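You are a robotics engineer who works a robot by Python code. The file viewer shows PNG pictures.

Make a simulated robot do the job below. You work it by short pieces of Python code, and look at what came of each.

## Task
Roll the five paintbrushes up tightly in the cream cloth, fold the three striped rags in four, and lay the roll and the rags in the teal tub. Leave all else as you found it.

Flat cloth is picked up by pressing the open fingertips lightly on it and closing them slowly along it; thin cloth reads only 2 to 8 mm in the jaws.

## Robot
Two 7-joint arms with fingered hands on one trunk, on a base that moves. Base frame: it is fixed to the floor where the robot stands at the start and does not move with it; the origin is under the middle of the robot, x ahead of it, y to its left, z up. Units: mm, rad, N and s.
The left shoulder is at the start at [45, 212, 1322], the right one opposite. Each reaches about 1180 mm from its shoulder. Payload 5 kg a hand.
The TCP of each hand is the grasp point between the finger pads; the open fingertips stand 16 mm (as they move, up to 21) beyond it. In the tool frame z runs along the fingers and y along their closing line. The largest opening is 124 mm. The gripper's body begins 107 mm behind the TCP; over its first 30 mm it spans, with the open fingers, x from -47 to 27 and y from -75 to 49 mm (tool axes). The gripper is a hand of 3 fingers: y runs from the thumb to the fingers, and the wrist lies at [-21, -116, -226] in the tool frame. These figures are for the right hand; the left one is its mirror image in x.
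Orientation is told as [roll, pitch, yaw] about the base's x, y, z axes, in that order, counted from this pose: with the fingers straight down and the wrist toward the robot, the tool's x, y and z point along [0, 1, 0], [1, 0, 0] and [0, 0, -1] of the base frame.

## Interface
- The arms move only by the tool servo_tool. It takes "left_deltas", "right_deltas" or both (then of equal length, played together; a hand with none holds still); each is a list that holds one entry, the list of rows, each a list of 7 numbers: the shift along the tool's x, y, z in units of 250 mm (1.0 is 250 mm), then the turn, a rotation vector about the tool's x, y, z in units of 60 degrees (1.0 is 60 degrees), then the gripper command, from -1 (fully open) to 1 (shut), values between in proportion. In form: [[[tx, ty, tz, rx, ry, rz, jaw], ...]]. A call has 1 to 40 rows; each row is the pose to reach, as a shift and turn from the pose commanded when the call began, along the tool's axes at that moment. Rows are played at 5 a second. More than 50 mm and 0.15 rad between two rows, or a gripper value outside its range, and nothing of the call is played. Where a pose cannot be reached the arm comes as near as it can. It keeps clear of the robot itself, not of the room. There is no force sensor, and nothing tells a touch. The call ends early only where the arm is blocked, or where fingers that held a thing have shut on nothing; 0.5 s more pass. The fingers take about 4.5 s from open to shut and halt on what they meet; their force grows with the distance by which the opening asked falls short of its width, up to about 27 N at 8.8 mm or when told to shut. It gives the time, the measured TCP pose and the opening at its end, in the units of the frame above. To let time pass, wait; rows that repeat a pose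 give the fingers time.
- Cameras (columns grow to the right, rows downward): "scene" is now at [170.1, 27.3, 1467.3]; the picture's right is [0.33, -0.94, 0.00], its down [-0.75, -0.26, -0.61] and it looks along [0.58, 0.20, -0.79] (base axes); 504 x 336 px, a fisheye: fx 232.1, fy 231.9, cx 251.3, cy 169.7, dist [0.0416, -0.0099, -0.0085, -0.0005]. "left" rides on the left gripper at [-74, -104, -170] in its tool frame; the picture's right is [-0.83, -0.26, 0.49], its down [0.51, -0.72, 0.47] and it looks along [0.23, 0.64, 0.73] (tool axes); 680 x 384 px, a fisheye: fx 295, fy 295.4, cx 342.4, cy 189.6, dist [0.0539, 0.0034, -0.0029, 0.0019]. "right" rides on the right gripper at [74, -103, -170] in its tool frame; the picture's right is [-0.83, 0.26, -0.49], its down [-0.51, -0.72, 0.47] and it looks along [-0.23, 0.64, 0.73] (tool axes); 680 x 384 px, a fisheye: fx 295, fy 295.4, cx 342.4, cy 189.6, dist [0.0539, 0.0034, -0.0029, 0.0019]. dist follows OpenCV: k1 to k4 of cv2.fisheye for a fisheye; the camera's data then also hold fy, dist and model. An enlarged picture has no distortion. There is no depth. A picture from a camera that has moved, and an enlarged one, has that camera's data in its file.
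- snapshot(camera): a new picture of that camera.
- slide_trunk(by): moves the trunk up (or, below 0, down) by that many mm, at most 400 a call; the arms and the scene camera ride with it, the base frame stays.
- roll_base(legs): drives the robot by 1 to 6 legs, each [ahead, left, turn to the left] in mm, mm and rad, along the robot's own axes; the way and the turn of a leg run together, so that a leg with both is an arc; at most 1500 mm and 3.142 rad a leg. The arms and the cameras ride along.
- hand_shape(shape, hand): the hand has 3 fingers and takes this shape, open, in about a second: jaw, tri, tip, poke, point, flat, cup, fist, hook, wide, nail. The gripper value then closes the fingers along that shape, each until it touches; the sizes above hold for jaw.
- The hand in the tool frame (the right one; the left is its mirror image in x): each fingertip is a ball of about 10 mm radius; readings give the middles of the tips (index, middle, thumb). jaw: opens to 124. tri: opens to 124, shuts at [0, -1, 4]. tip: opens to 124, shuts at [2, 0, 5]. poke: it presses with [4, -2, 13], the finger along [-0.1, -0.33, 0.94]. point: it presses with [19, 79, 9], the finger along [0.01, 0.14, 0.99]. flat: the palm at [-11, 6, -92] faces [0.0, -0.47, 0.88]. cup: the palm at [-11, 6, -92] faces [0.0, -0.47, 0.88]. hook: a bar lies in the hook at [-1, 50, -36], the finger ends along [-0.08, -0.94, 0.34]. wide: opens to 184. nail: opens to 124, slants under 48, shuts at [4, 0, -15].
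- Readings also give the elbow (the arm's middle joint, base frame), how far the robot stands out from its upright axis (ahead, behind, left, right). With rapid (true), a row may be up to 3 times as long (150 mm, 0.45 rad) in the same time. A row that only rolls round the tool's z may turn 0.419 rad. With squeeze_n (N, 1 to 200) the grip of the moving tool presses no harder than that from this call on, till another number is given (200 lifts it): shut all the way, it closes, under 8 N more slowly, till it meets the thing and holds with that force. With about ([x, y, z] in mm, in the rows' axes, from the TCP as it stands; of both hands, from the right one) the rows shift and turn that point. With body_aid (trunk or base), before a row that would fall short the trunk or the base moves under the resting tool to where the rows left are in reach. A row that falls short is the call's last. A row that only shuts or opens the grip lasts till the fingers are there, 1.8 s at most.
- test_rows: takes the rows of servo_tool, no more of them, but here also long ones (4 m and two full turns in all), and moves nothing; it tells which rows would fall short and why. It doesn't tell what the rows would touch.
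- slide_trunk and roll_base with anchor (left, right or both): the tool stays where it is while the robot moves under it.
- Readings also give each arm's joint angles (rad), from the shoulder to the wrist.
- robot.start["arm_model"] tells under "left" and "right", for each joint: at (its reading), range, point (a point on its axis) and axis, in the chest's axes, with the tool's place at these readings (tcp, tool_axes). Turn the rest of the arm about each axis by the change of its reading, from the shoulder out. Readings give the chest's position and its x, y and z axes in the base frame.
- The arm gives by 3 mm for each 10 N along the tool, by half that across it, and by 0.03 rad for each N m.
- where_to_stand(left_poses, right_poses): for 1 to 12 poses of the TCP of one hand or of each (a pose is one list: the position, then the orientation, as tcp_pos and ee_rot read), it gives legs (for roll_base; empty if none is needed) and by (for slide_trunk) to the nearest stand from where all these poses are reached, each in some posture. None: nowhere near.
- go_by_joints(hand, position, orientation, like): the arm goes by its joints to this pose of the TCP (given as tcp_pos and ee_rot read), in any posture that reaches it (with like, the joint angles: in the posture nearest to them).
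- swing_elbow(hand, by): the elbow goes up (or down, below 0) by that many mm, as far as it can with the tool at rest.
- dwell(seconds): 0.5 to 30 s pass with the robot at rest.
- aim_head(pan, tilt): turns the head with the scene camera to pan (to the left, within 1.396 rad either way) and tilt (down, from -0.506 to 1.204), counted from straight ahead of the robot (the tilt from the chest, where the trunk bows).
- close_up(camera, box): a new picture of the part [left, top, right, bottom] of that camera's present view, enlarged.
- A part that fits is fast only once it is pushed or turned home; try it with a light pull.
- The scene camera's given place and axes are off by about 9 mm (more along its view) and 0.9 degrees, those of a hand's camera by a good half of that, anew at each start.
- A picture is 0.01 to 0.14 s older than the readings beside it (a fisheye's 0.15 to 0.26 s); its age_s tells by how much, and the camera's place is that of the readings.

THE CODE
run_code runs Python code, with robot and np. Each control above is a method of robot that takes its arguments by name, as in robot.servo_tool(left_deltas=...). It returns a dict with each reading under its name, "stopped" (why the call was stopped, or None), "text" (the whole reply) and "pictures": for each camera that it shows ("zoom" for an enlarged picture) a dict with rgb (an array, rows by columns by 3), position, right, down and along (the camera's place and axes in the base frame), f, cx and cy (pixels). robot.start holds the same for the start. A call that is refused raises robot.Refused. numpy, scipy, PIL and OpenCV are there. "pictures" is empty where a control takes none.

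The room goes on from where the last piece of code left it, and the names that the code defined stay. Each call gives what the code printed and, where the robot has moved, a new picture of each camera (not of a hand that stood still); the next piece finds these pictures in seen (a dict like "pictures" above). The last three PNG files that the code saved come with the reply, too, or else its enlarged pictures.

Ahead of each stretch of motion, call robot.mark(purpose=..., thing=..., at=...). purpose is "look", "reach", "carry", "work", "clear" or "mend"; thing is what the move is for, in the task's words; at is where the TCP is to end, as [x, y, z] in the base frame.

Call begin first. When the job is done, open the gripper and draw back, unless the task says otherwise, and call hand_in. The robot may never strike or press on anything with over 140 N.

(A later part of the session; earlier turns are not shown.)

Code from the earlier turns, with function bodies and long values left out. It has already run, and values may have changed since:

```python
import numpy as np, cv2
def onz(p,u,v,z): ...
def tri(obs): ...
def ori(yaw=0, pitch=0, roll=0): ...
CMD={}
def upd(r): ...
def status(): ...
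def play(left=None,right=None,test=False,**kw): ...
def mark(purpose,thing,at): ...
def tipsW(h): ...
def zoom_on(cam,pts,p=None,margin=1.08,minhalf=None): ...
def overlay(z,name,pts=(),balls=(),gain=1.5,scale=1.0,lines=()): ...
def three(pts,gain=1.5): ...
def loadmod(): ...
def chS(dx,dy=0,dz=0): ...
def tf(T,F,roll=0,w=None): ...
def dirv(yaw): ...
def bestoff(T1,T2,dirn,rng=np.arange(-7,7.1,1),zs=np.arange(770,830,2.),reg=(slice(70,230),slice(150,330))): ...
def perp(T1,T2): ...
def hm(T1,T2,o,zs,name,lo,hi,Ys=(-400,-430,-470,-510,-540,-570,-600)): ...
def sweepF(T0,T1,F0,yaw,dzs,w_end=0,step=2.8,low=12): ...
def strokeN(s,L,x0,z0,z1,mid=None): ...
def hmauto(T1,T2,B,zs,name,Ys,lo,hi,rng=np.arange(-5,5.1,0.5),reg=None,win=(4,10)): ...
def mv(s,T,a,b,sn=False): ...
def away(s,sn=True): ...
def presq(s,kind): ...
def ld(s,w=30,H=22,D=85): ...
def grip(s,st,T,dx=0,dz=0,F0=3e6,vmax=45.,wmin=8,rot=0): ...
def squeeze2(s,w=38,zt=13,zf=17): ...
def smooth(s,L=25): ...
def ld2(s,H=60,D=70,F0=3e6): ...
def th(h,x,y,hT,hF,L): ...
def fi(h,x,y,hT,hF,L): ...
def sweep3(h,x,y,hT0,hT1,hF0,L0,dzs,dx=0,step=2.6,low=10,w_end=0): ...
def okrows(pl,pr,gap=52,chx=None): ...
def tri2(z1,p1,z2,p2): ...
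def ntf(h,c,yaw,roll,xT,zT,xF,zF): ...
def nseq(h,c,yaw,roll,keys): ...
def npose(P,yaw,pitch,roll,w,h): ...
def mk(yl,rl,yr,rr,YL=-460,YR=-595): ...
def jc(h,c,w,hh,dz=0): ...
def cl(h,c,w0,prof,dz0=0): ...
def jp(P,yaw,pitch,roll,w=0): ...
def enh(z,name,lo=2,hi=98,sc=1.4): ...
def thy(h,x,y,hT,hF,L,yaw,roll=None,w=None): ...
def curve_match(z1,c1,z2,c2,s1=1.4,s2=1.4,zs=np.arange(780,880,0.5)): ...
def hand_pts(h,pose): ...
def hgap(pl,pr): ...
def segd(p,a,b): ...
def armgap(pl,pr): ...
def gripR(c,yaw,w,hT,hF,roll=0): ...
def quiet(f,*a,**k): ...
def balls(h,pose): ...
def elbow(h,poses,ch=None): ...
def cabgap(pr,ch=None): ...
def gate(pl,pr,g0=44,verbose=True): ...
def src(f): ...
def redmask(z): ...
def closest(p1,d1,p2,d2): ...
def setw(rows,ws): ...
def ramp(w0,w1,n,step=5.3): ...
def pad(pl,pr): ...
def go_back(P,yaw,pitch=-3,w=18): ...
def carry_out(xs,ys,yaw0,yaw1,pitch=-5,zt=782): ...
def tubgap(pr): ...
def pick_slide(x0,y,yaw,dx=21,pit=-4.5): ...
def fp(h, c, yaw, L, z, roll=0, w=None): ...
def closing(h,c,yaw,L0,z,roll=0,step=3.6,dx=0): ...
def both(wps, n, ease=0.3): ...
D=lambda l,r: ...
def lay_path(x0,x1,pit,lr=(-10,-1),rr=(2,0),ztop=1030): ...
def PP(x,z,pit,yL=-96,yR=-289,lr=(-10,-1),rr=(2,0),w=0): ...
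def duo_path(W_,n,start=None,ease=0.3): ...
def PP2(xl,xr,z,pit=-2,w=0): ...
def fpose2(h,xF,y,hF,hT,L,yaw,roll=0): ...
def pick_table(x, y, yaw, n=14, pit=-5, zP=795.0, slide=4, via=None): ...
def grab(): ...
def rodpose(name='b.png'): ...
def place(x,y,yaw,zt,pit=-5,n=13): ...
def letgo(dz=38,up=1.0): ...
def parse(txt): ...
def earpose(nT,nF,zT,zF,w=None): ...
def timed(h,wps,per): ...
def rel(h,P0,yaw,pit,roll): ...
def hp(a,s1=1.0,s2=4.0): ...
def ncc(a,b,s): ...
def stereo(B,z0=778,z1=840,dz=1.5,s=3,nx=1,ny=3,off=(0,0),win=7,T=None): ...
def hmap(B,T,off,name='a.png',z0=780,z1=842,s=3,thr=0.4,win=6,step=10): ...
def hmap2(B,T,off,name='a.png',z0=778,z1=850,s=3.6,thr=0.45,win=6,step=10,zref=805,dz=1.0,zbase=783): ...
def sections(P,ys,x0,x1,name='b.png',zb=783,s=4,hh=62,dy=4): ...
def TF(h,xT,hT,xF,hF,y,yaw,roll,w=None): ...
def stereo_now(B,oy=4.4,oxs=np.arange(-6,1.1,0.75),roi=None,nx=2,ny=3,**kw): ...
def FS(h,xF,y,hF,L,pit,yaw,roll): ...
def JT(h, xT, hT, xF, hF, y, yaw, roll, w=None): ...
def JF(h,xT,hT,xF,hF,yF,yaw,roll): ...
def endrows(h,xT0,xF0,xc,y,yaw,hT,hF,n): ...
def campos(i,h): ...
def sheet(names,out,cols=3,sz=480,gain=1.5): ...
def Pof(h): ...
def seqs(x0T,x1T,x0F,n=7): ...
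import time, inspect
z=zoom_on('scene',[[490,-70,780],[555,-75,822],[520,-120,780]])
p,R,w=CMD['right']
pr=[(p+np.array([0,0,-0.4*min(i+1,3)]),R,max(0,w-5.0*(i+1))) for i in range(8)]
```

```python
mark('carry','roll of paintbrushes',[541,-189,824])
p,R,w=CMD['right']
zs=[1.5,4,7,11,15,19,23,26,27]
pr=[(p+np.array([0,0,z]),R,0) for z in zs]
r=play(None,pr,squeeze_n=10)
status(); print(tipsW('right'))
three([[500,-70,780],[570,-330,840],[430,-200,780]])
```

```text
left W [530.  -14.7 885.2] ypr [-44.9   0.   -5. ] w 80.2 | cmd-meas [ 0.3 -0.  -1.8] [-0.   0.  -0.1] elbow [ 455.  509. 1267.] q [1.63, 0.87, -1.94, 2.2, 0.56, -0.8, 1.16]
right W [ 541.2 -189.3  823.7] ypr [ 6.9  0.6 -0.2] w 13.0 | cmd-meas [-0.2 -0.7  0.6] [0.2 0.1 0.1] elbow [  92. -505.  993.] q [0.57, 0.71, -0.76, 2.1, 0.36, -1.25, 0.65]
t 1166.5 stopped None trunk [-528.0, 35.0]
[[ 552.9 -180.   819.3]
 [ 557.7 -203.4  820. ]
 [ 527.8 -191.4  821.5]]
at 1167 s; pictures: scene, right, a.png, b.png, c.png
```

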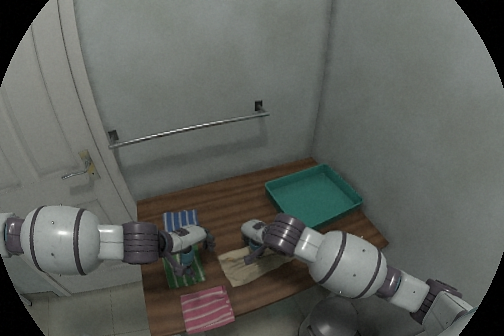

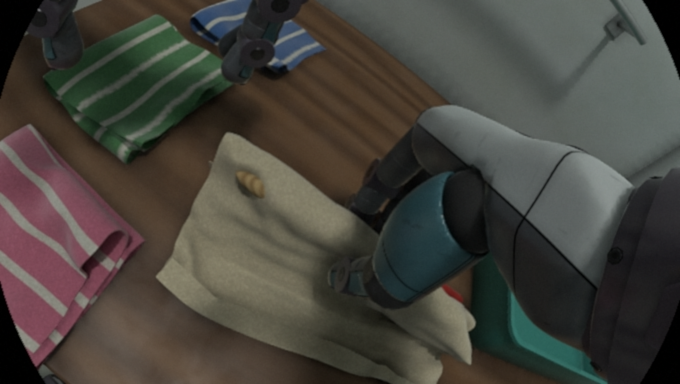

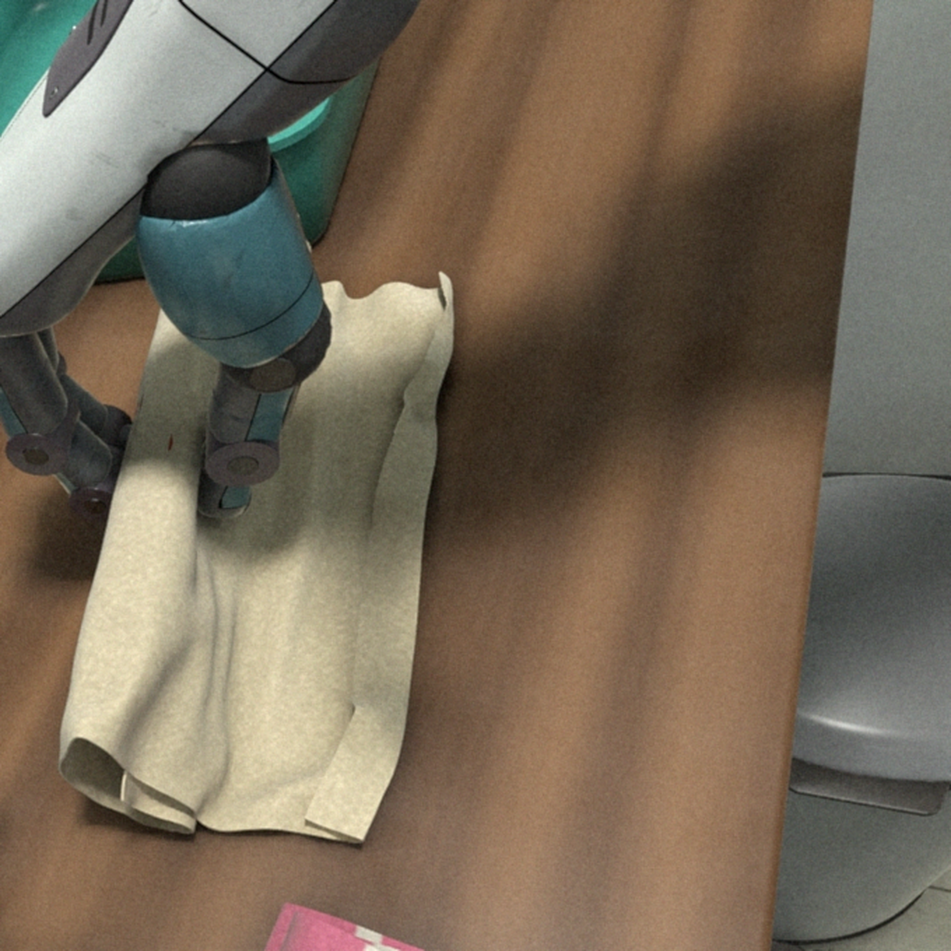

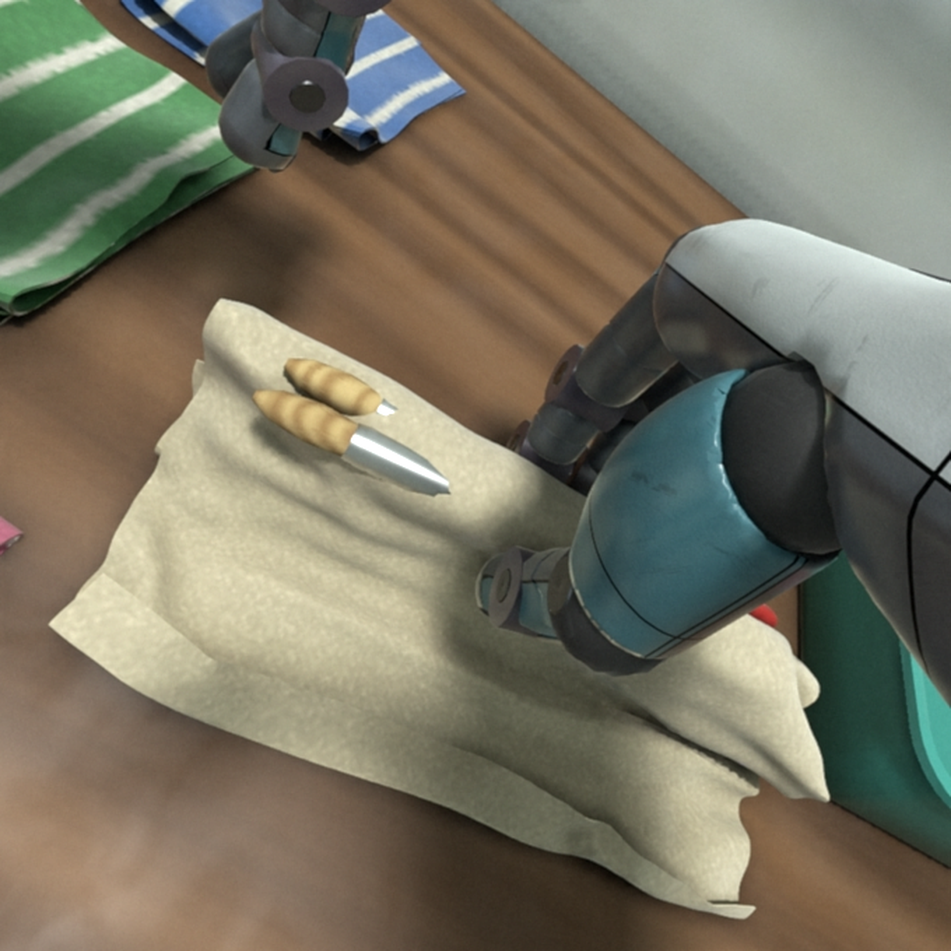

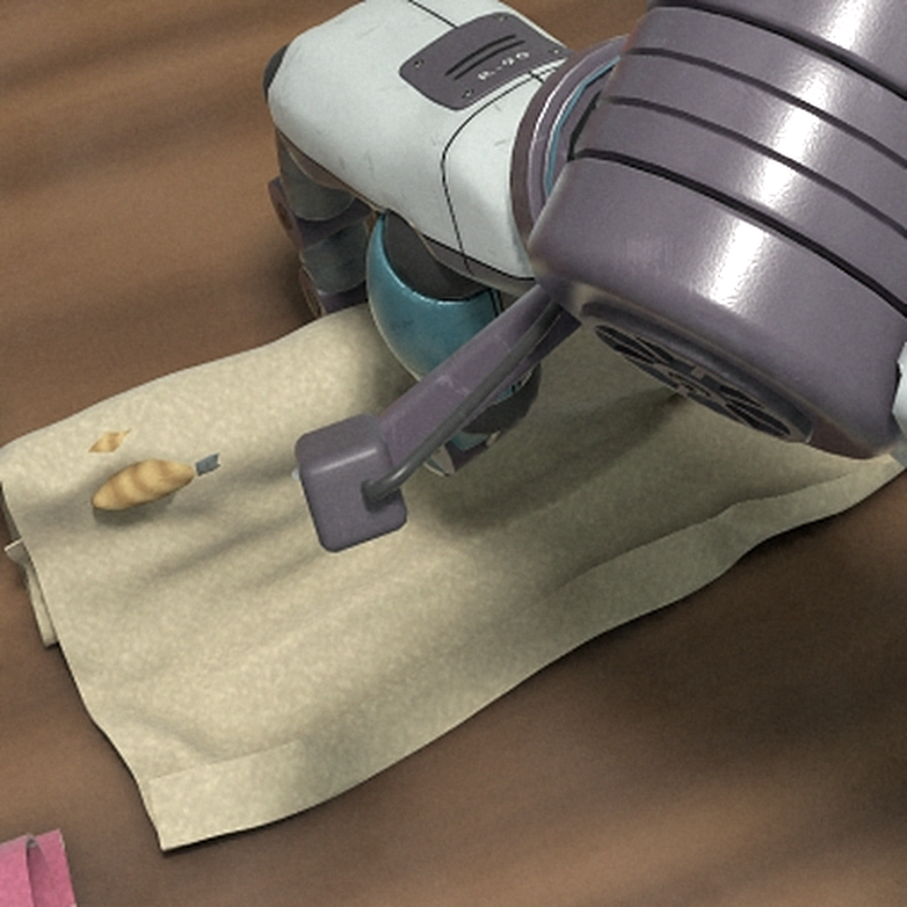

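```python
r=robot.snapshot(camera='left'); 
try:
    upd(r)
except Exception as e: print('upd',e)
status(); print(tipsW('right'))
three([[500,-70,780],[570,-330,840],[430,-200,780]])
```

```text
left W [530.  -14.7 885.2] ypr [-44.9   0.   -5. ] w 80.2 | cmd-meas [ 0.3 -0.  -1.8] [-0.   0.  -0.1] elbow [ 455.  509. 1267.] q [1.63, 0.87, -1.94, 2.2, 0.56, -0.8, 1.16]
right W [ 541.2 -189.3  823.7] ypr [ 6.9  0.6 -0.2] w 13.0 | cmd-meas [-0.2 -0.7  0.6] [0.2 0.1 0.1] elbow [  92. -505.  993.] q [0.57, 0.71, -0.76, 2.1, 0.36, -1.25, 0.65]
t 1166.5 stopped None trunk [-528.0, 35.0]
[[ 552.9 -180.   819.3]
 [ 557.7 -203.4  820. ]
 [ 527.8 -191.4  821.5]]
at 1168 s; pictures: a.png, b.png, c.png
```

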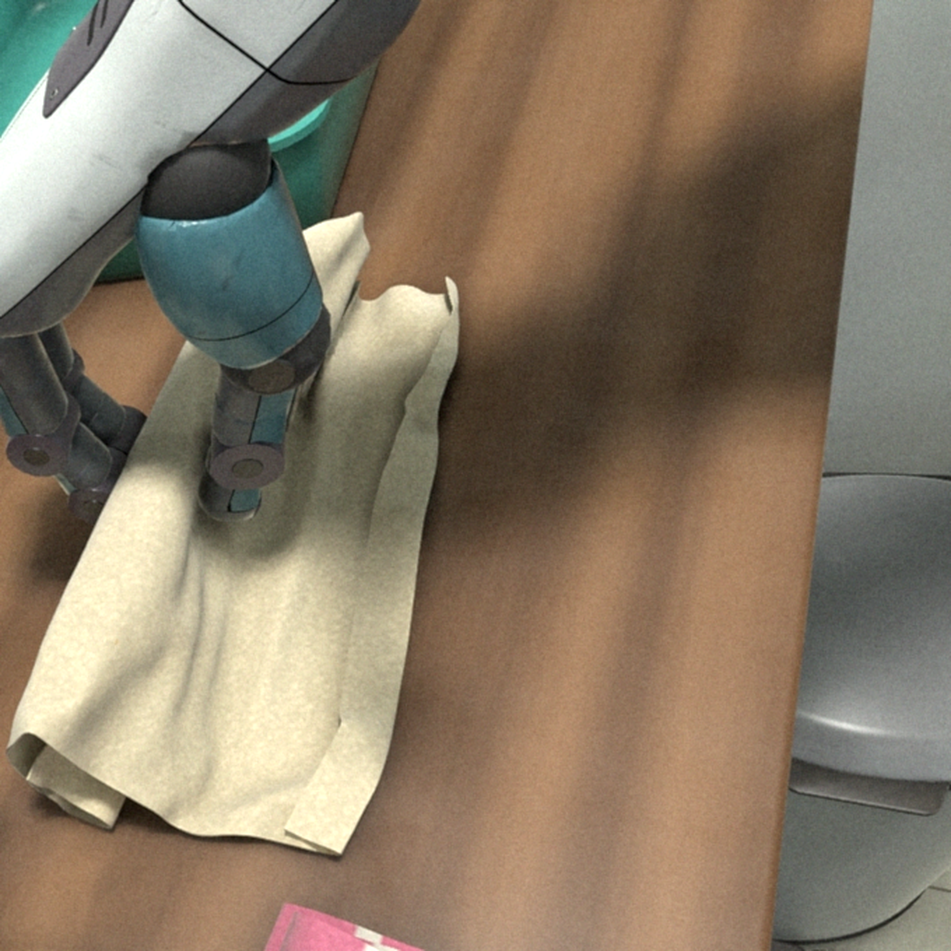

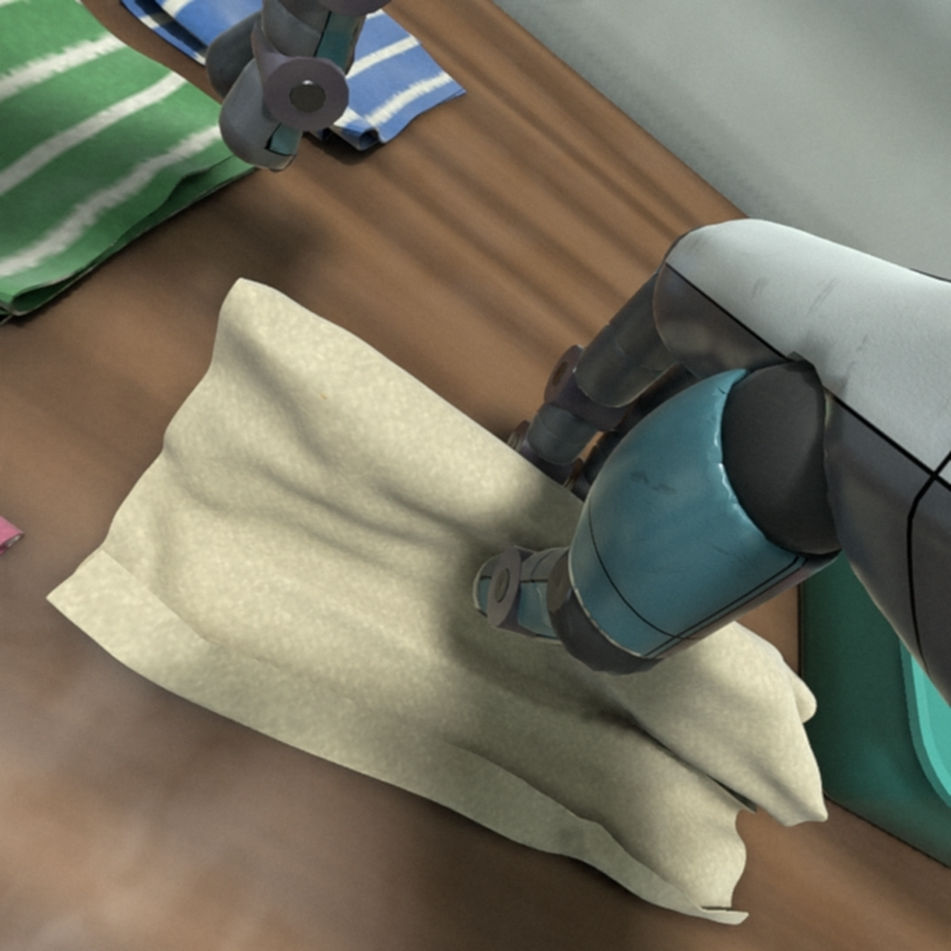

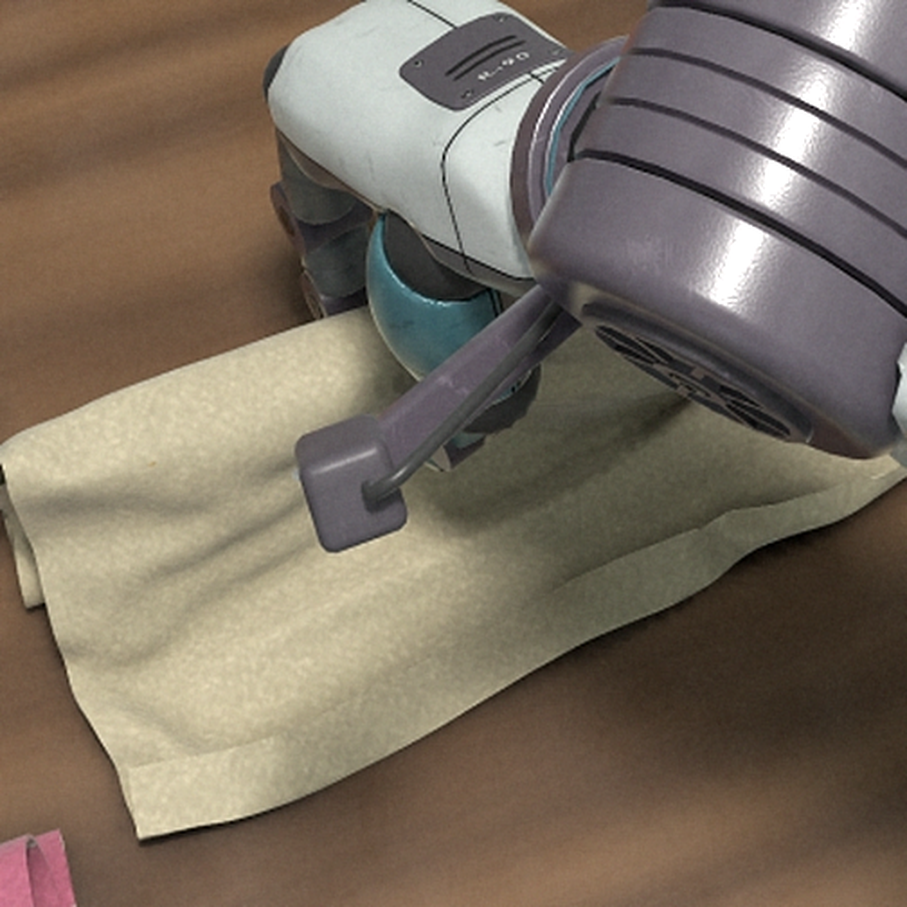

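```python
r=robot.dwell(seconds=1.0); upd(r); status(); print(tipsW('right'))
z=zoom_on('left',[[500,-70,780],[580,-75,850],[520,-100,780]]);overlay(z,'a.png',gain=1.5)
z=zoom_on('right',[[490,-310,780],[560,-330,850],[520,-260,780]]);overlay(z,'b.png',gain=1.6)
z=zoom_on('left',[[500,-190,780],[590,-190,860],[540,-120,780]]);overlay(z,'c.png',balls=tipsW('right'),gain=1.6)
```

```text
left W [530.  -14.8 885.1] ypr [-44.9   0.   -5. ] w 80.2 | cmd-meas [ 0.3  0.1 -1.7] [-0.   0.  -0.1] elbow [ 455.  509. 1267.] q [1.63, 0.87, -1.94, 2.2, 0.56, -0.8, 1.16]
right W [ 541.2 -189.4  823.5] ypr [ 6.9  0.6 -0.2] w 6.1 | cmd-meas [-0.2 -0.6  0.8] [0.2 0.1 0.1] elbow [  92. -505.  993.] q [0.57, 0.71, -0.76, 2.1, 0.36, -1.25, 0.65]
t 1169.3 stopped None trunk [-528.0, 35.0]
[[ 553.1 -179.3  817.9]
 [ 551.7 -202.8  816.9]
 [ 523.9 -190.8  821. ]]
at 1169 s; pictures: scene, a.png, b.png, c.png
```

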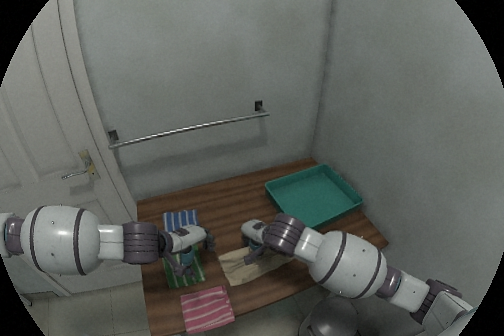

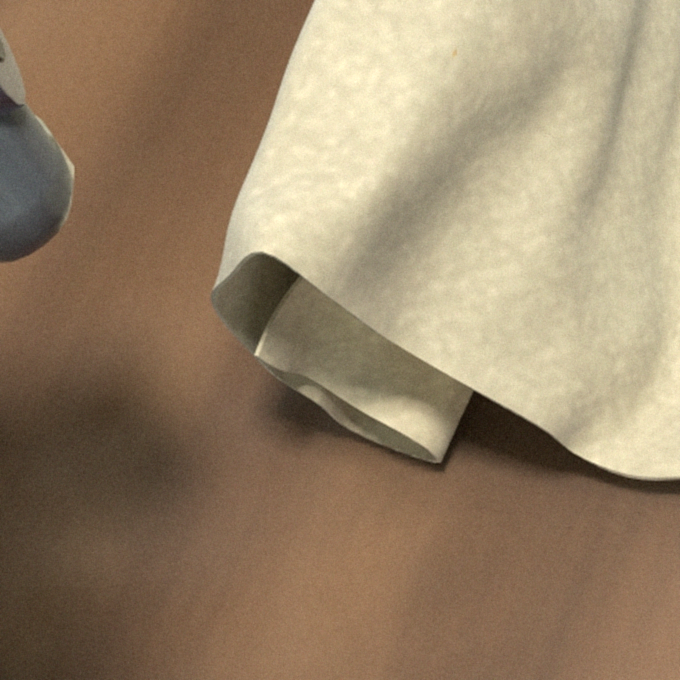

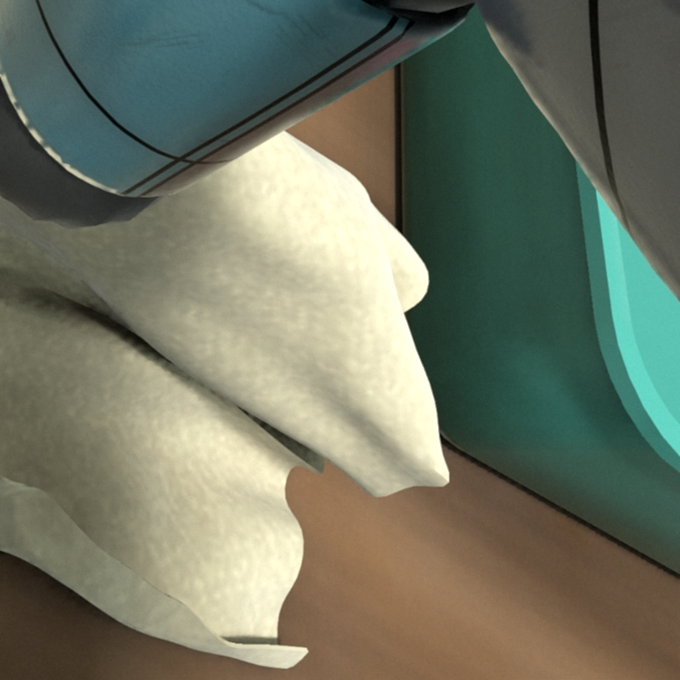

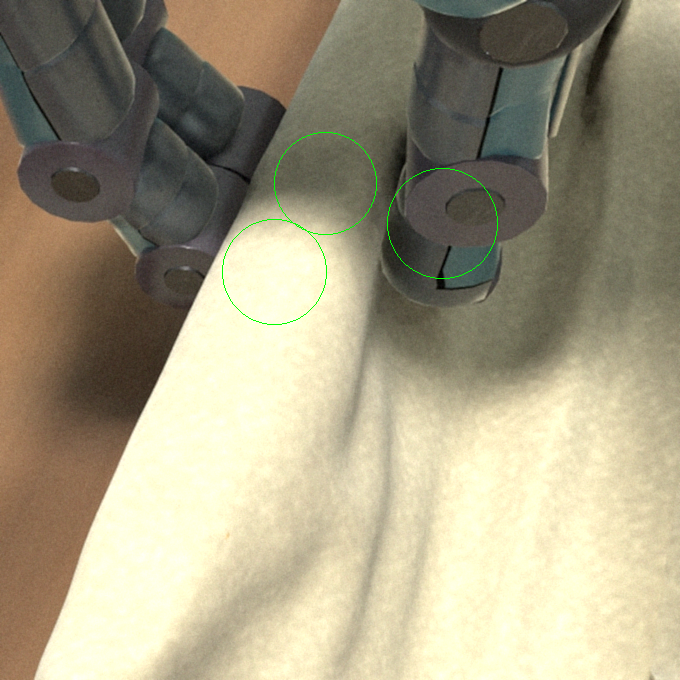

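```python
mark('carry','roll of paintbrushes',[538,-189,860])
p,R,w=CMD['right']
zs=[2,6,11,17,23,29,33,35]
pr=[(p+np.array([-0.08*z,0,z]),R,0) for z in zs]
r=play(None,pr,squeeze_n=10)
status(); print(tipsW('right'))
time.sleep(1.0)
z=zoom_on('left',[[490,-70,780],[590,-75,890],[520,-120,780]]);overlay(z,'a.png',gain=1.5,scale=1.3)
z=zoom_on('right',[[460,-330,780],[560,-330,890],[560,-70,890],[460,-70,780]]);overlay(z,'b.png',gain=1.6,scale=1.3)
z=zoom_on('scene',[[460,-330,780],[560,-330,890],[560,-70,890],[460,-70,780]]);overlay(z,'c.png',gain=1.6,scale=1.7)
```

```text
left W [530.  -14.8 885.1] ypr [-44.9   0.   -5. ] w 80.2 | cmd-meas [ 0.3  0.1 -1.7] [-0.   0.  -0.1] elbow [ 455.  509. 1267.] q [1.63, 0.87, -1.94, 2.2, 0.56, -0.8, 1.16]
right W [ 538.7 -189.7  858.8] ypr [ 6.9  0.6 -0.2] w 6.3 | cmd-meas [-0.5 -0.3  0.5] [0.2 0.1 0.1] elbow [ 101. -510. 1001.] q [0.6, 0.72, -0.74, 2.15, 0.4, -1.31, 0.66]
t 1171.2 stopped None trunk [-528.0, 35.0]
[[ 550.6 -179.6  853.2]
 [ 549.2 -203.2  852.2]
 [ 521.5 -191.1  856.3]]
at 1171 s; pictures: scene, right, a.png, b.png, c.png
```

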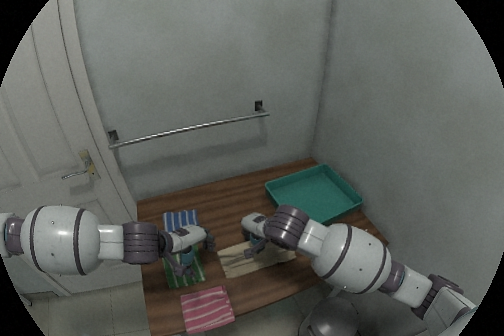

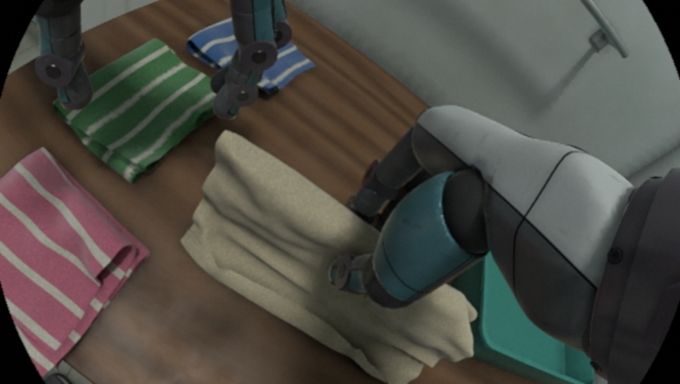

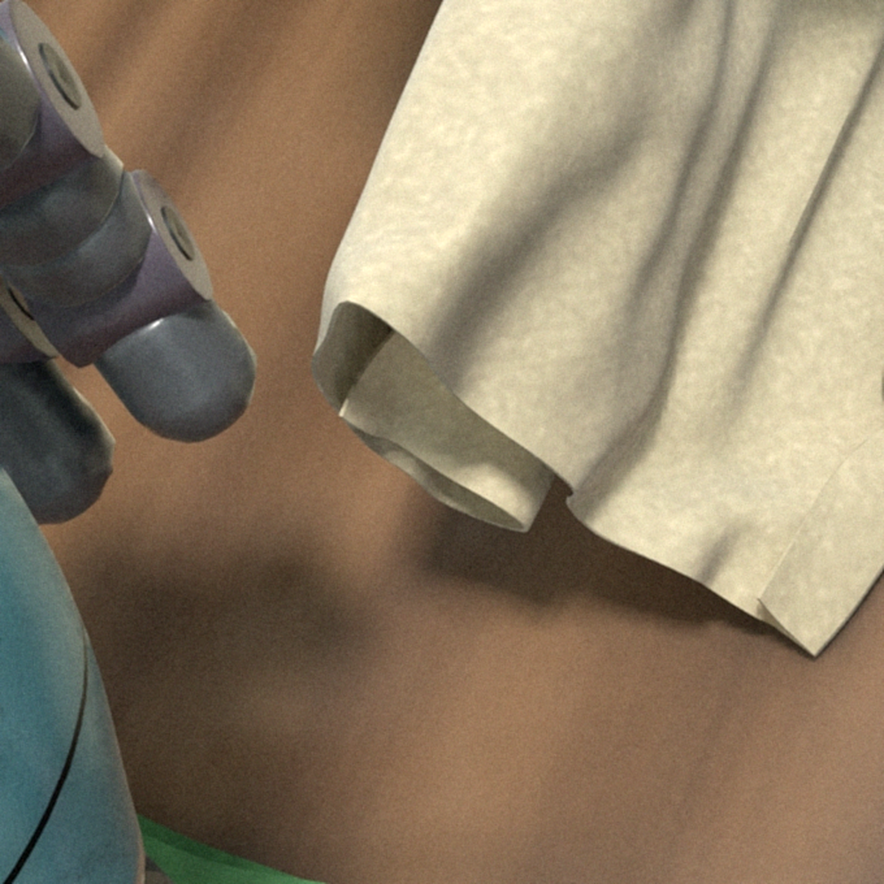

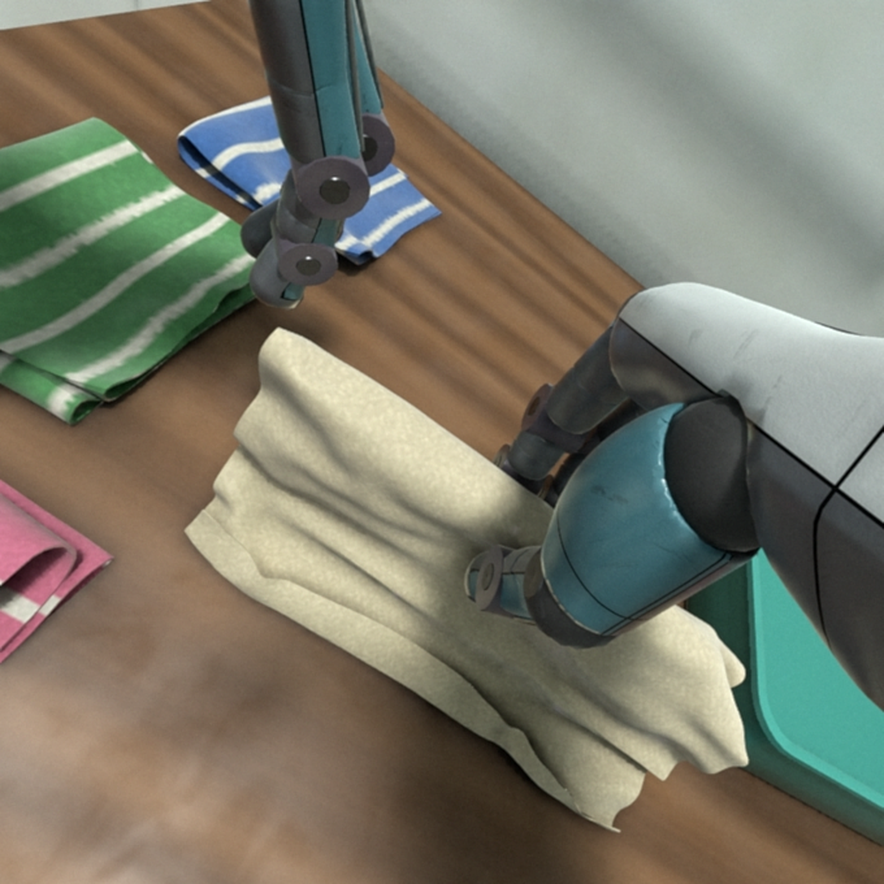

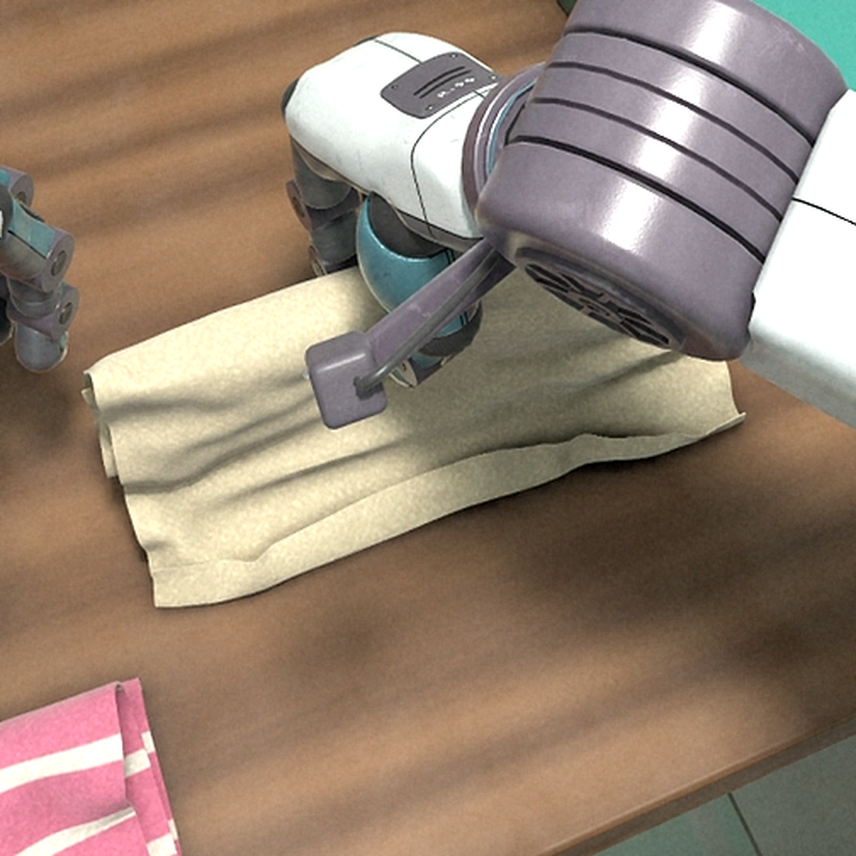

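```python
def campos(h,p,R):
    o=np.array([-74,-104,-170.]) if h=='left' else np.array([74,-103,-170.])
    a=np.array([0.23,0.64,0.73]) if h=='left' else np.array([-0.23,0.64,0.73])
    return p+R@o, R@a
for pose in [((660,-250,935),(-60,0,-5)),((680,-260,930),(-55,0,-5)),((670,-270,930),(-50,-10,-5))]:
    p=np.array(pose[0],float);R=ori(*pose[1]); c,a=campos('left',p,R); print(pose,c.round(),a.round(2), 'tips',(p+R@np.array([0,60,8])).round(),(p+R@np.array([0,-60,8])).round())
wpr=[(np.array([548,-205,925.]),ori(8,0,0),0),(np.array([590,-270,975.]),ori(10,0,0),0),(np.array([690,-420,980.]),ori(13,-4,0),0),(np.array([760,-504,945.]),ori(15,-8,0),0)]
pr=timed('right',wpr,[6,5,9,8])
wpl=[(np.array([535,-5,930.]),ori(-45,0,-5),80),(np.array([560,-40,965.]),ori(-47,0,-5),70),(np.array([620,-150,960.]),ori(-52,0,-5),55),(np.array([670,-245,935.]),ori(-57,0,-5),40)]
pl=timed('left',wpl,[6,5,9,8])
print(len(pl),len(pr))
gate(pl,pr)
print(np.round([np.linalg.norm(pr[i+1][0]-pr[i][0]) for i in range(len(pr)-1)]))
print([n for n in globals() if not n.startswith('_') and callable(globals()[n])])
```

```text
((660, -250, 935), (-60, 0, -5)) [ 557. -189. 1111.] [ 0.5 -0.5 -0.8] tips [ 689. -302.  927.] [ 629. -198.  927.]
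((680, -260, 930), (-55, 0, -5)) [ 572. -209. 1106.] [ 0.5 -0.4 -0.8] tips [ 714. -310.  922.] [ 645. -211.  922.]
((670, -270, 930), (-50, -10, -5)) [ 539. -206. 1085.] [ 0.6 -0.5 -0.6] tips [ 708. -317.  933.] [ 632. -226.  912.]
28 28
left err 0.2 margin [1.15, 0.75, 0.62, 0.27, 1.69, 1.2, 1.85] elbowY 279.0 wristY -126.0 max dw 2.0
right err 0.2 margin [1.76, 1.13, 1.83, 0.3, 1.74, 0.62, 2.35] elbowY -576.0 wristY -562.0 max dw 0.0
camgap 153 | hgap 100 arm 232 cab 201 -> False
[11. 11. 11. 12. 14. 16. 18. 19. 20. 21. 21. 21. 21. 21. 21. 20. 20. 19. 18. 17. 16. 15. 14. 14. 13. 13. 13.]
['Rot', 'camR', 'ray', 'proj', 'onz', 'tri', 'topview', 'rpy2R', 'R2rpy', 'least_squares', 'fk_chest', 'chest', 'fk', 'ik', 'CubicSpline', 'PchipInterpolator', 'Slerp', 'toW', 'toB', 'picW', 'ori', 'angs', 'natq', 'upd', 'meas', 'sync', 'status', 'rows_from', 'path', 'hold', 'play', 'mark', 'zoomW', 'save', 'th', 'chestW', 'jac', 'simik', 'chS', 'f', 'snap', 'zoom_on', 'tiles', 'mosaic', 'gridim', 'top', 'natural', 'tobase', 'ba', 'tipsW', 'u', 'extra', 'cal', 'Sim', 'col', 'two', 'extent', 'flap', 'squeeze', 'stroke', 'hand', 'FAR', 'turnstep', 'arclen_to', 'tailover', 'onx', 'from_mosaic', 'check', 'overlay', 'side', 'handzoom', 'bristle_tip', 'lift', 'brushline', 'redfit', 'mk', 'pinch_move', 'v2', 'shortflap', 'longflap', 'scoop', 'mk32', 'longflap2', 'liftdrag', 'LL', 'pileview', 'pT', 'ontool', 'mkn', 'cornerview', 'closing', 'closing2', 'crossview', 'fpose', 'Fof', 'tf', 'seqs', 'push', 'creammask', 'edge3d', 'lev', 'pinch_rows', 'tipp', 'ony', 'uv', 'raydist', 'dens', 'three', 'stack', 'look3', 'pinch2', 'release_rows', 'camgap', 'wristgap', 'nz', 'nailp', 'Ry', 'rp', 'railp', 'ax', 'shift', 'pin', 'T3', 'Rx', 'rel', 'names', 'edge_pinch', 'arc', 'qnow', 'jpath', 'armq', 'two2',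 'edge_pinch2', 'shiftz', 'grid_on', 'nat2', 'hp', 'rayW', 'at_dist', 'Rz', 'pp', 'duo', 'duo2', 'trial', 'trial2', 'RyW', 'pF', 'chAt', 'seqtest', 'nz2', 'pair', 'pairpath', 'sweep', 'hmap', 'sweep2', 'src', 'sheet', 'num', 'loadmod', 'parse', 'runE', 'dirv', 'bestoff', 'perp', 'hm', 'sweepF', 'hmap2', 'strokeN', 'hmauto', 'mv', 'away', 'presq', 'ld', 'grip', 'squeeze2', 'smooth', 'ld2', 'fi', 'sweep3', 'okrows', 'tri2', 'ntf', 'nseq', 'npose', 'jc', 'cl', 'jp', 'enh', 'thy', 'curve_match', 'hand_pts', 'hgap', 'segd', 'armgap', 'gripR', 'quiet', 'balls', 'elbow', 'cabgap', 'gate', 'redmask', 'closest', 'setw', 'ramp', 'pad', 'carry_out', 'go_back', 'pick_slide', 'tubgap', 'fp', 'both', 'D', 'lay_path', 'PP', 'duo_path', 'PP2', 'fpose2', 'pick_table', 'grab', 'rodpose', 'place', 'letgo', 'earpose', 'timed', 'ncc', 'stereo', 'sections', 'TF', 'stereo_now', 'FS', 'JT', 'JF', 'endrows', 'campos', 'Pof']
at 1171 s; pictures: none, as the robot has not moved
```

```python
mark('carry','roll of paintbrushes',[760,-504,945])
r=play(pl,pr,squeeze_n=10)
status(); print(tipsW('right'))
time.sleep(1.2)
three([[640,-360,785],[830,-670,785],[760,-370,980],[760,-650,980]])
```

```text
left W [ 670.4 -244.   937.3] ypr [-56.7   0.2  -4.8] w 39.8 | cmd-meas [-0.4 -1.  -2.3] [-0.3  0.  -0.3] elbow [ 551.  279. 1314.] q [1.78, 0.35, -1.91, 1.6, 1.17, -0.63, 0.7]
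right W [ 759.8 -503.3  945. ] ypr [14.9 -8.2 -0.2] w 6.1 | cmd-meas [ 0.2 -0.7  0. ] [0.1 0.2 0.1] elbow [ 184. -557. 1094.] q [0.93, 0.8, -0.52, 1.41, 1.11, -0.98, -0.24]
t 1177.4 stopped None trunk [-528.0, 35.0]
[[ 770.9 -491.5  941.5]
 [ 772.9 -515.   939.9]
 [ 743.5 -507.   939.9]]
at 1178 s; pictures: scene, right, left, a.png, b.png, c.png
```

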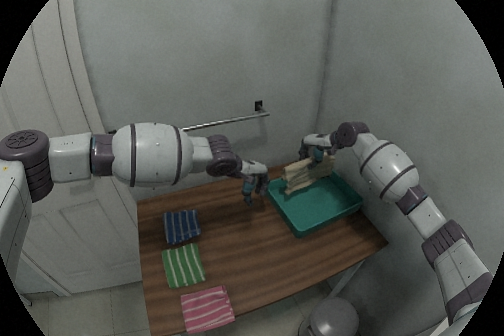

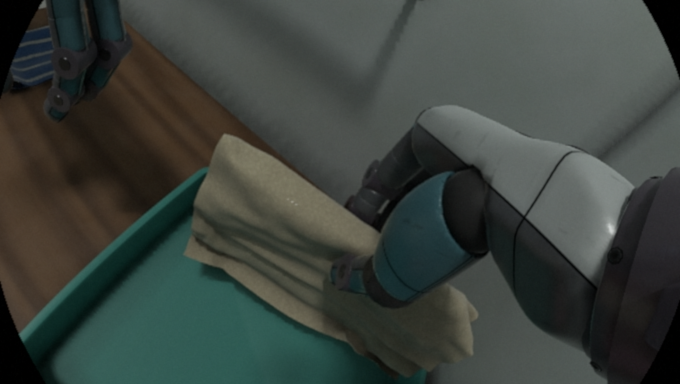

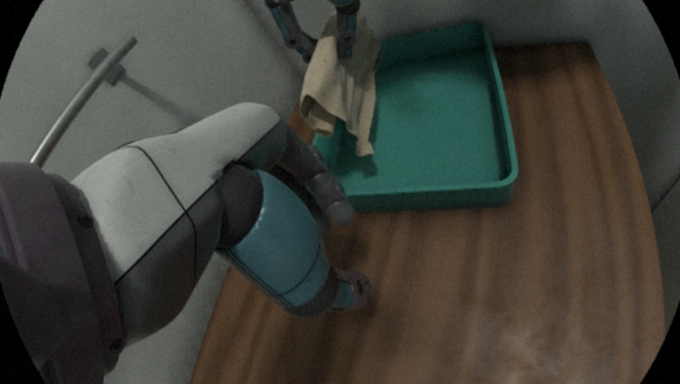

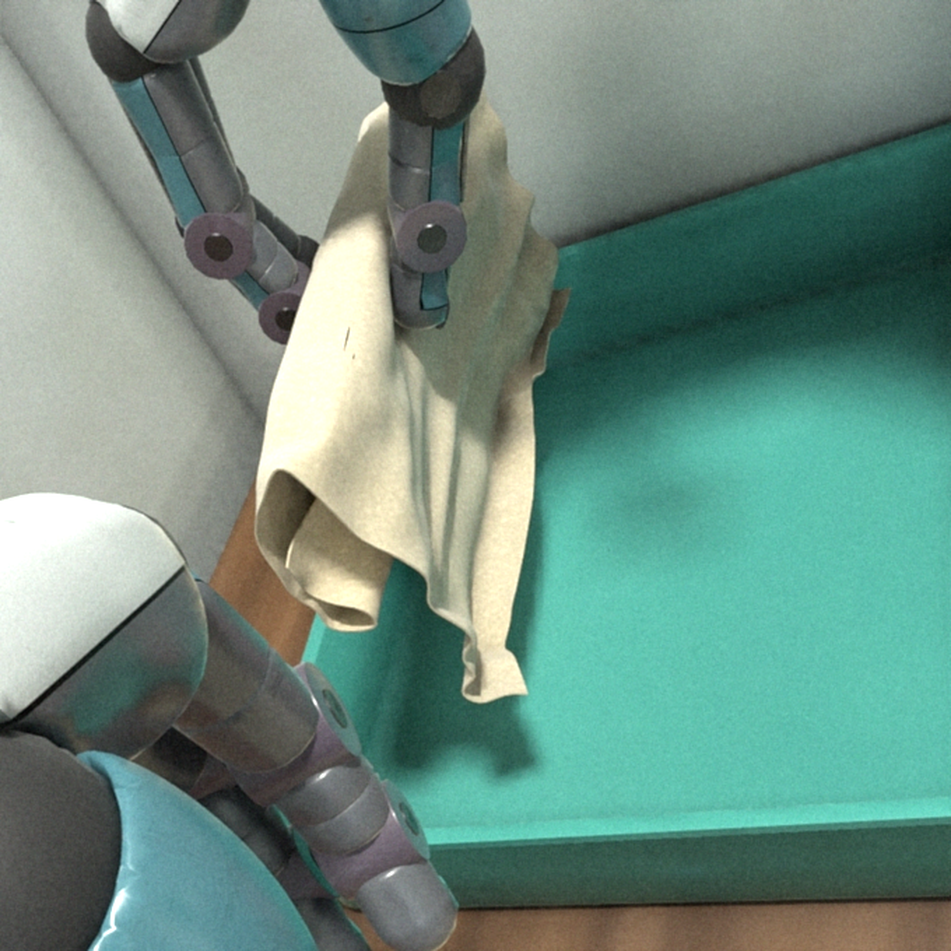

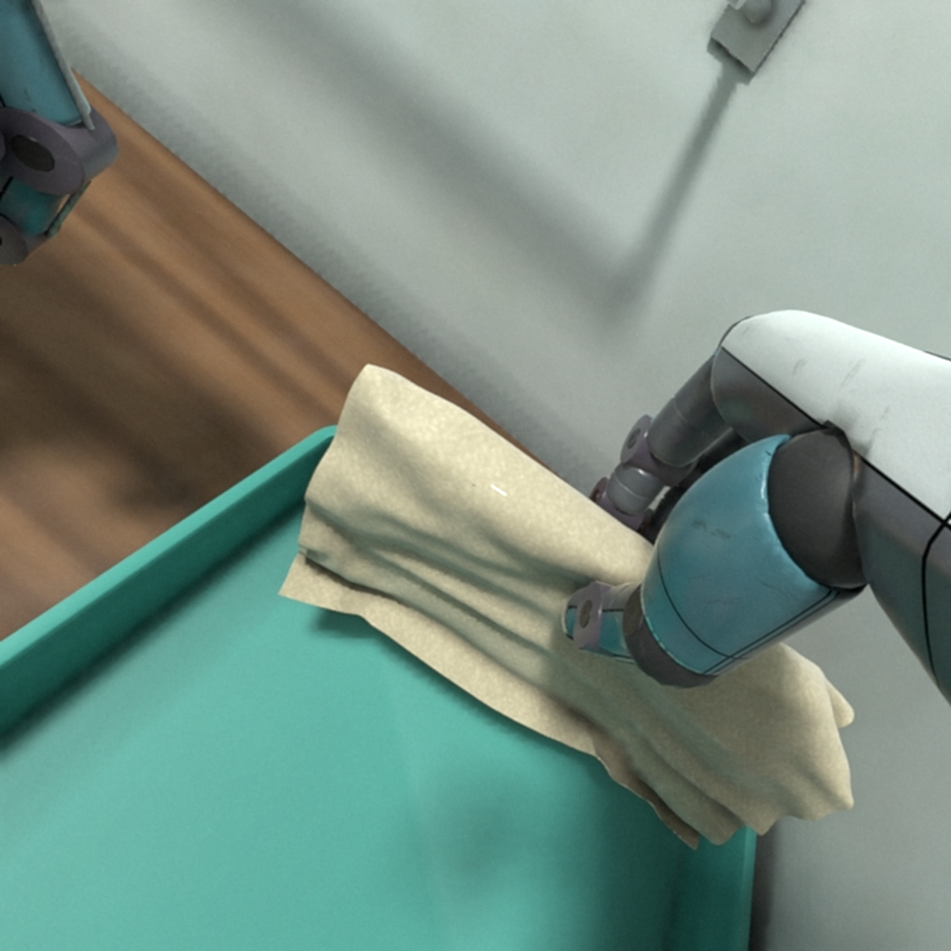

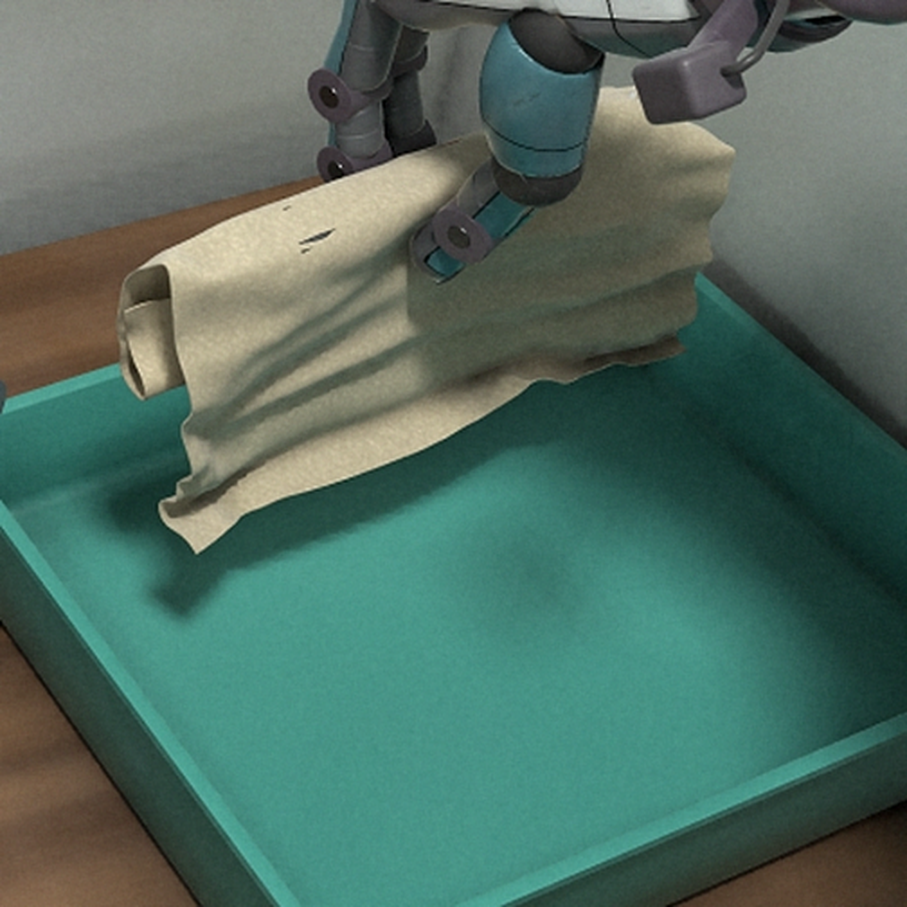

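```python
ZZ={}
def view3(pts,gain=1.5,size=950,cams=('left','right','scene'),names=('a.png','b.png','c.png'),**kw):
    for c,n in zip(cams,names):
        z=zoom_on(c,pts); s=size/z['rgb'].shape[1]; ZZ[c]=(z,s); overlay(z,n,gain=gain,scale=s,**kw)
def t3(**o):
    return tri([(ZZ[c][0],a/ZZ[c][1],b/ZZ[c][1]) for c,(a,b) in o.items()])
def oz(c,a,b,zz): return onz(ZZ[c][0],a/ZZ[c][1],b/ZZ[c][1],zz).round(1)
view3([[640,-360,785],[830,-670,785],[760,-370,980],[760,-650,980]])
print('tail L',t3(left=(527,694),right=(279,594),scene=(198,554)))
print('top L',t3(left=(280,470),right=(368,365),scene=(163,266)))
print('flap fold L',t3(left=(372,628),scene=(144,400)))
print('tail R',t3(left=(571,289),right=(697,848),scene=(688,351)))
print('near top R',t3(right=(852,803),scene=(735,153)))
```

```text
tail L (array([ 716.4, -400.9,  846.1]), array([4.6, 1.3, 4.8]))
top L (array([ 742.7, -387.9,  964.4]), array([4.1, 2. , 2.5]))
flap fold L (array([ 741.5, -384.2,  904.9]), array([3.1, 3.1]))
tail R (array([ 748. , -634. ,  846.1]), array([5.6, 5.6, 6.4]))
near top R (array([ 712.6, -583.3,  986.2]), array([3.3, 3.3]))
at 1178 s; pictures: a.png, b.png, c.png
```

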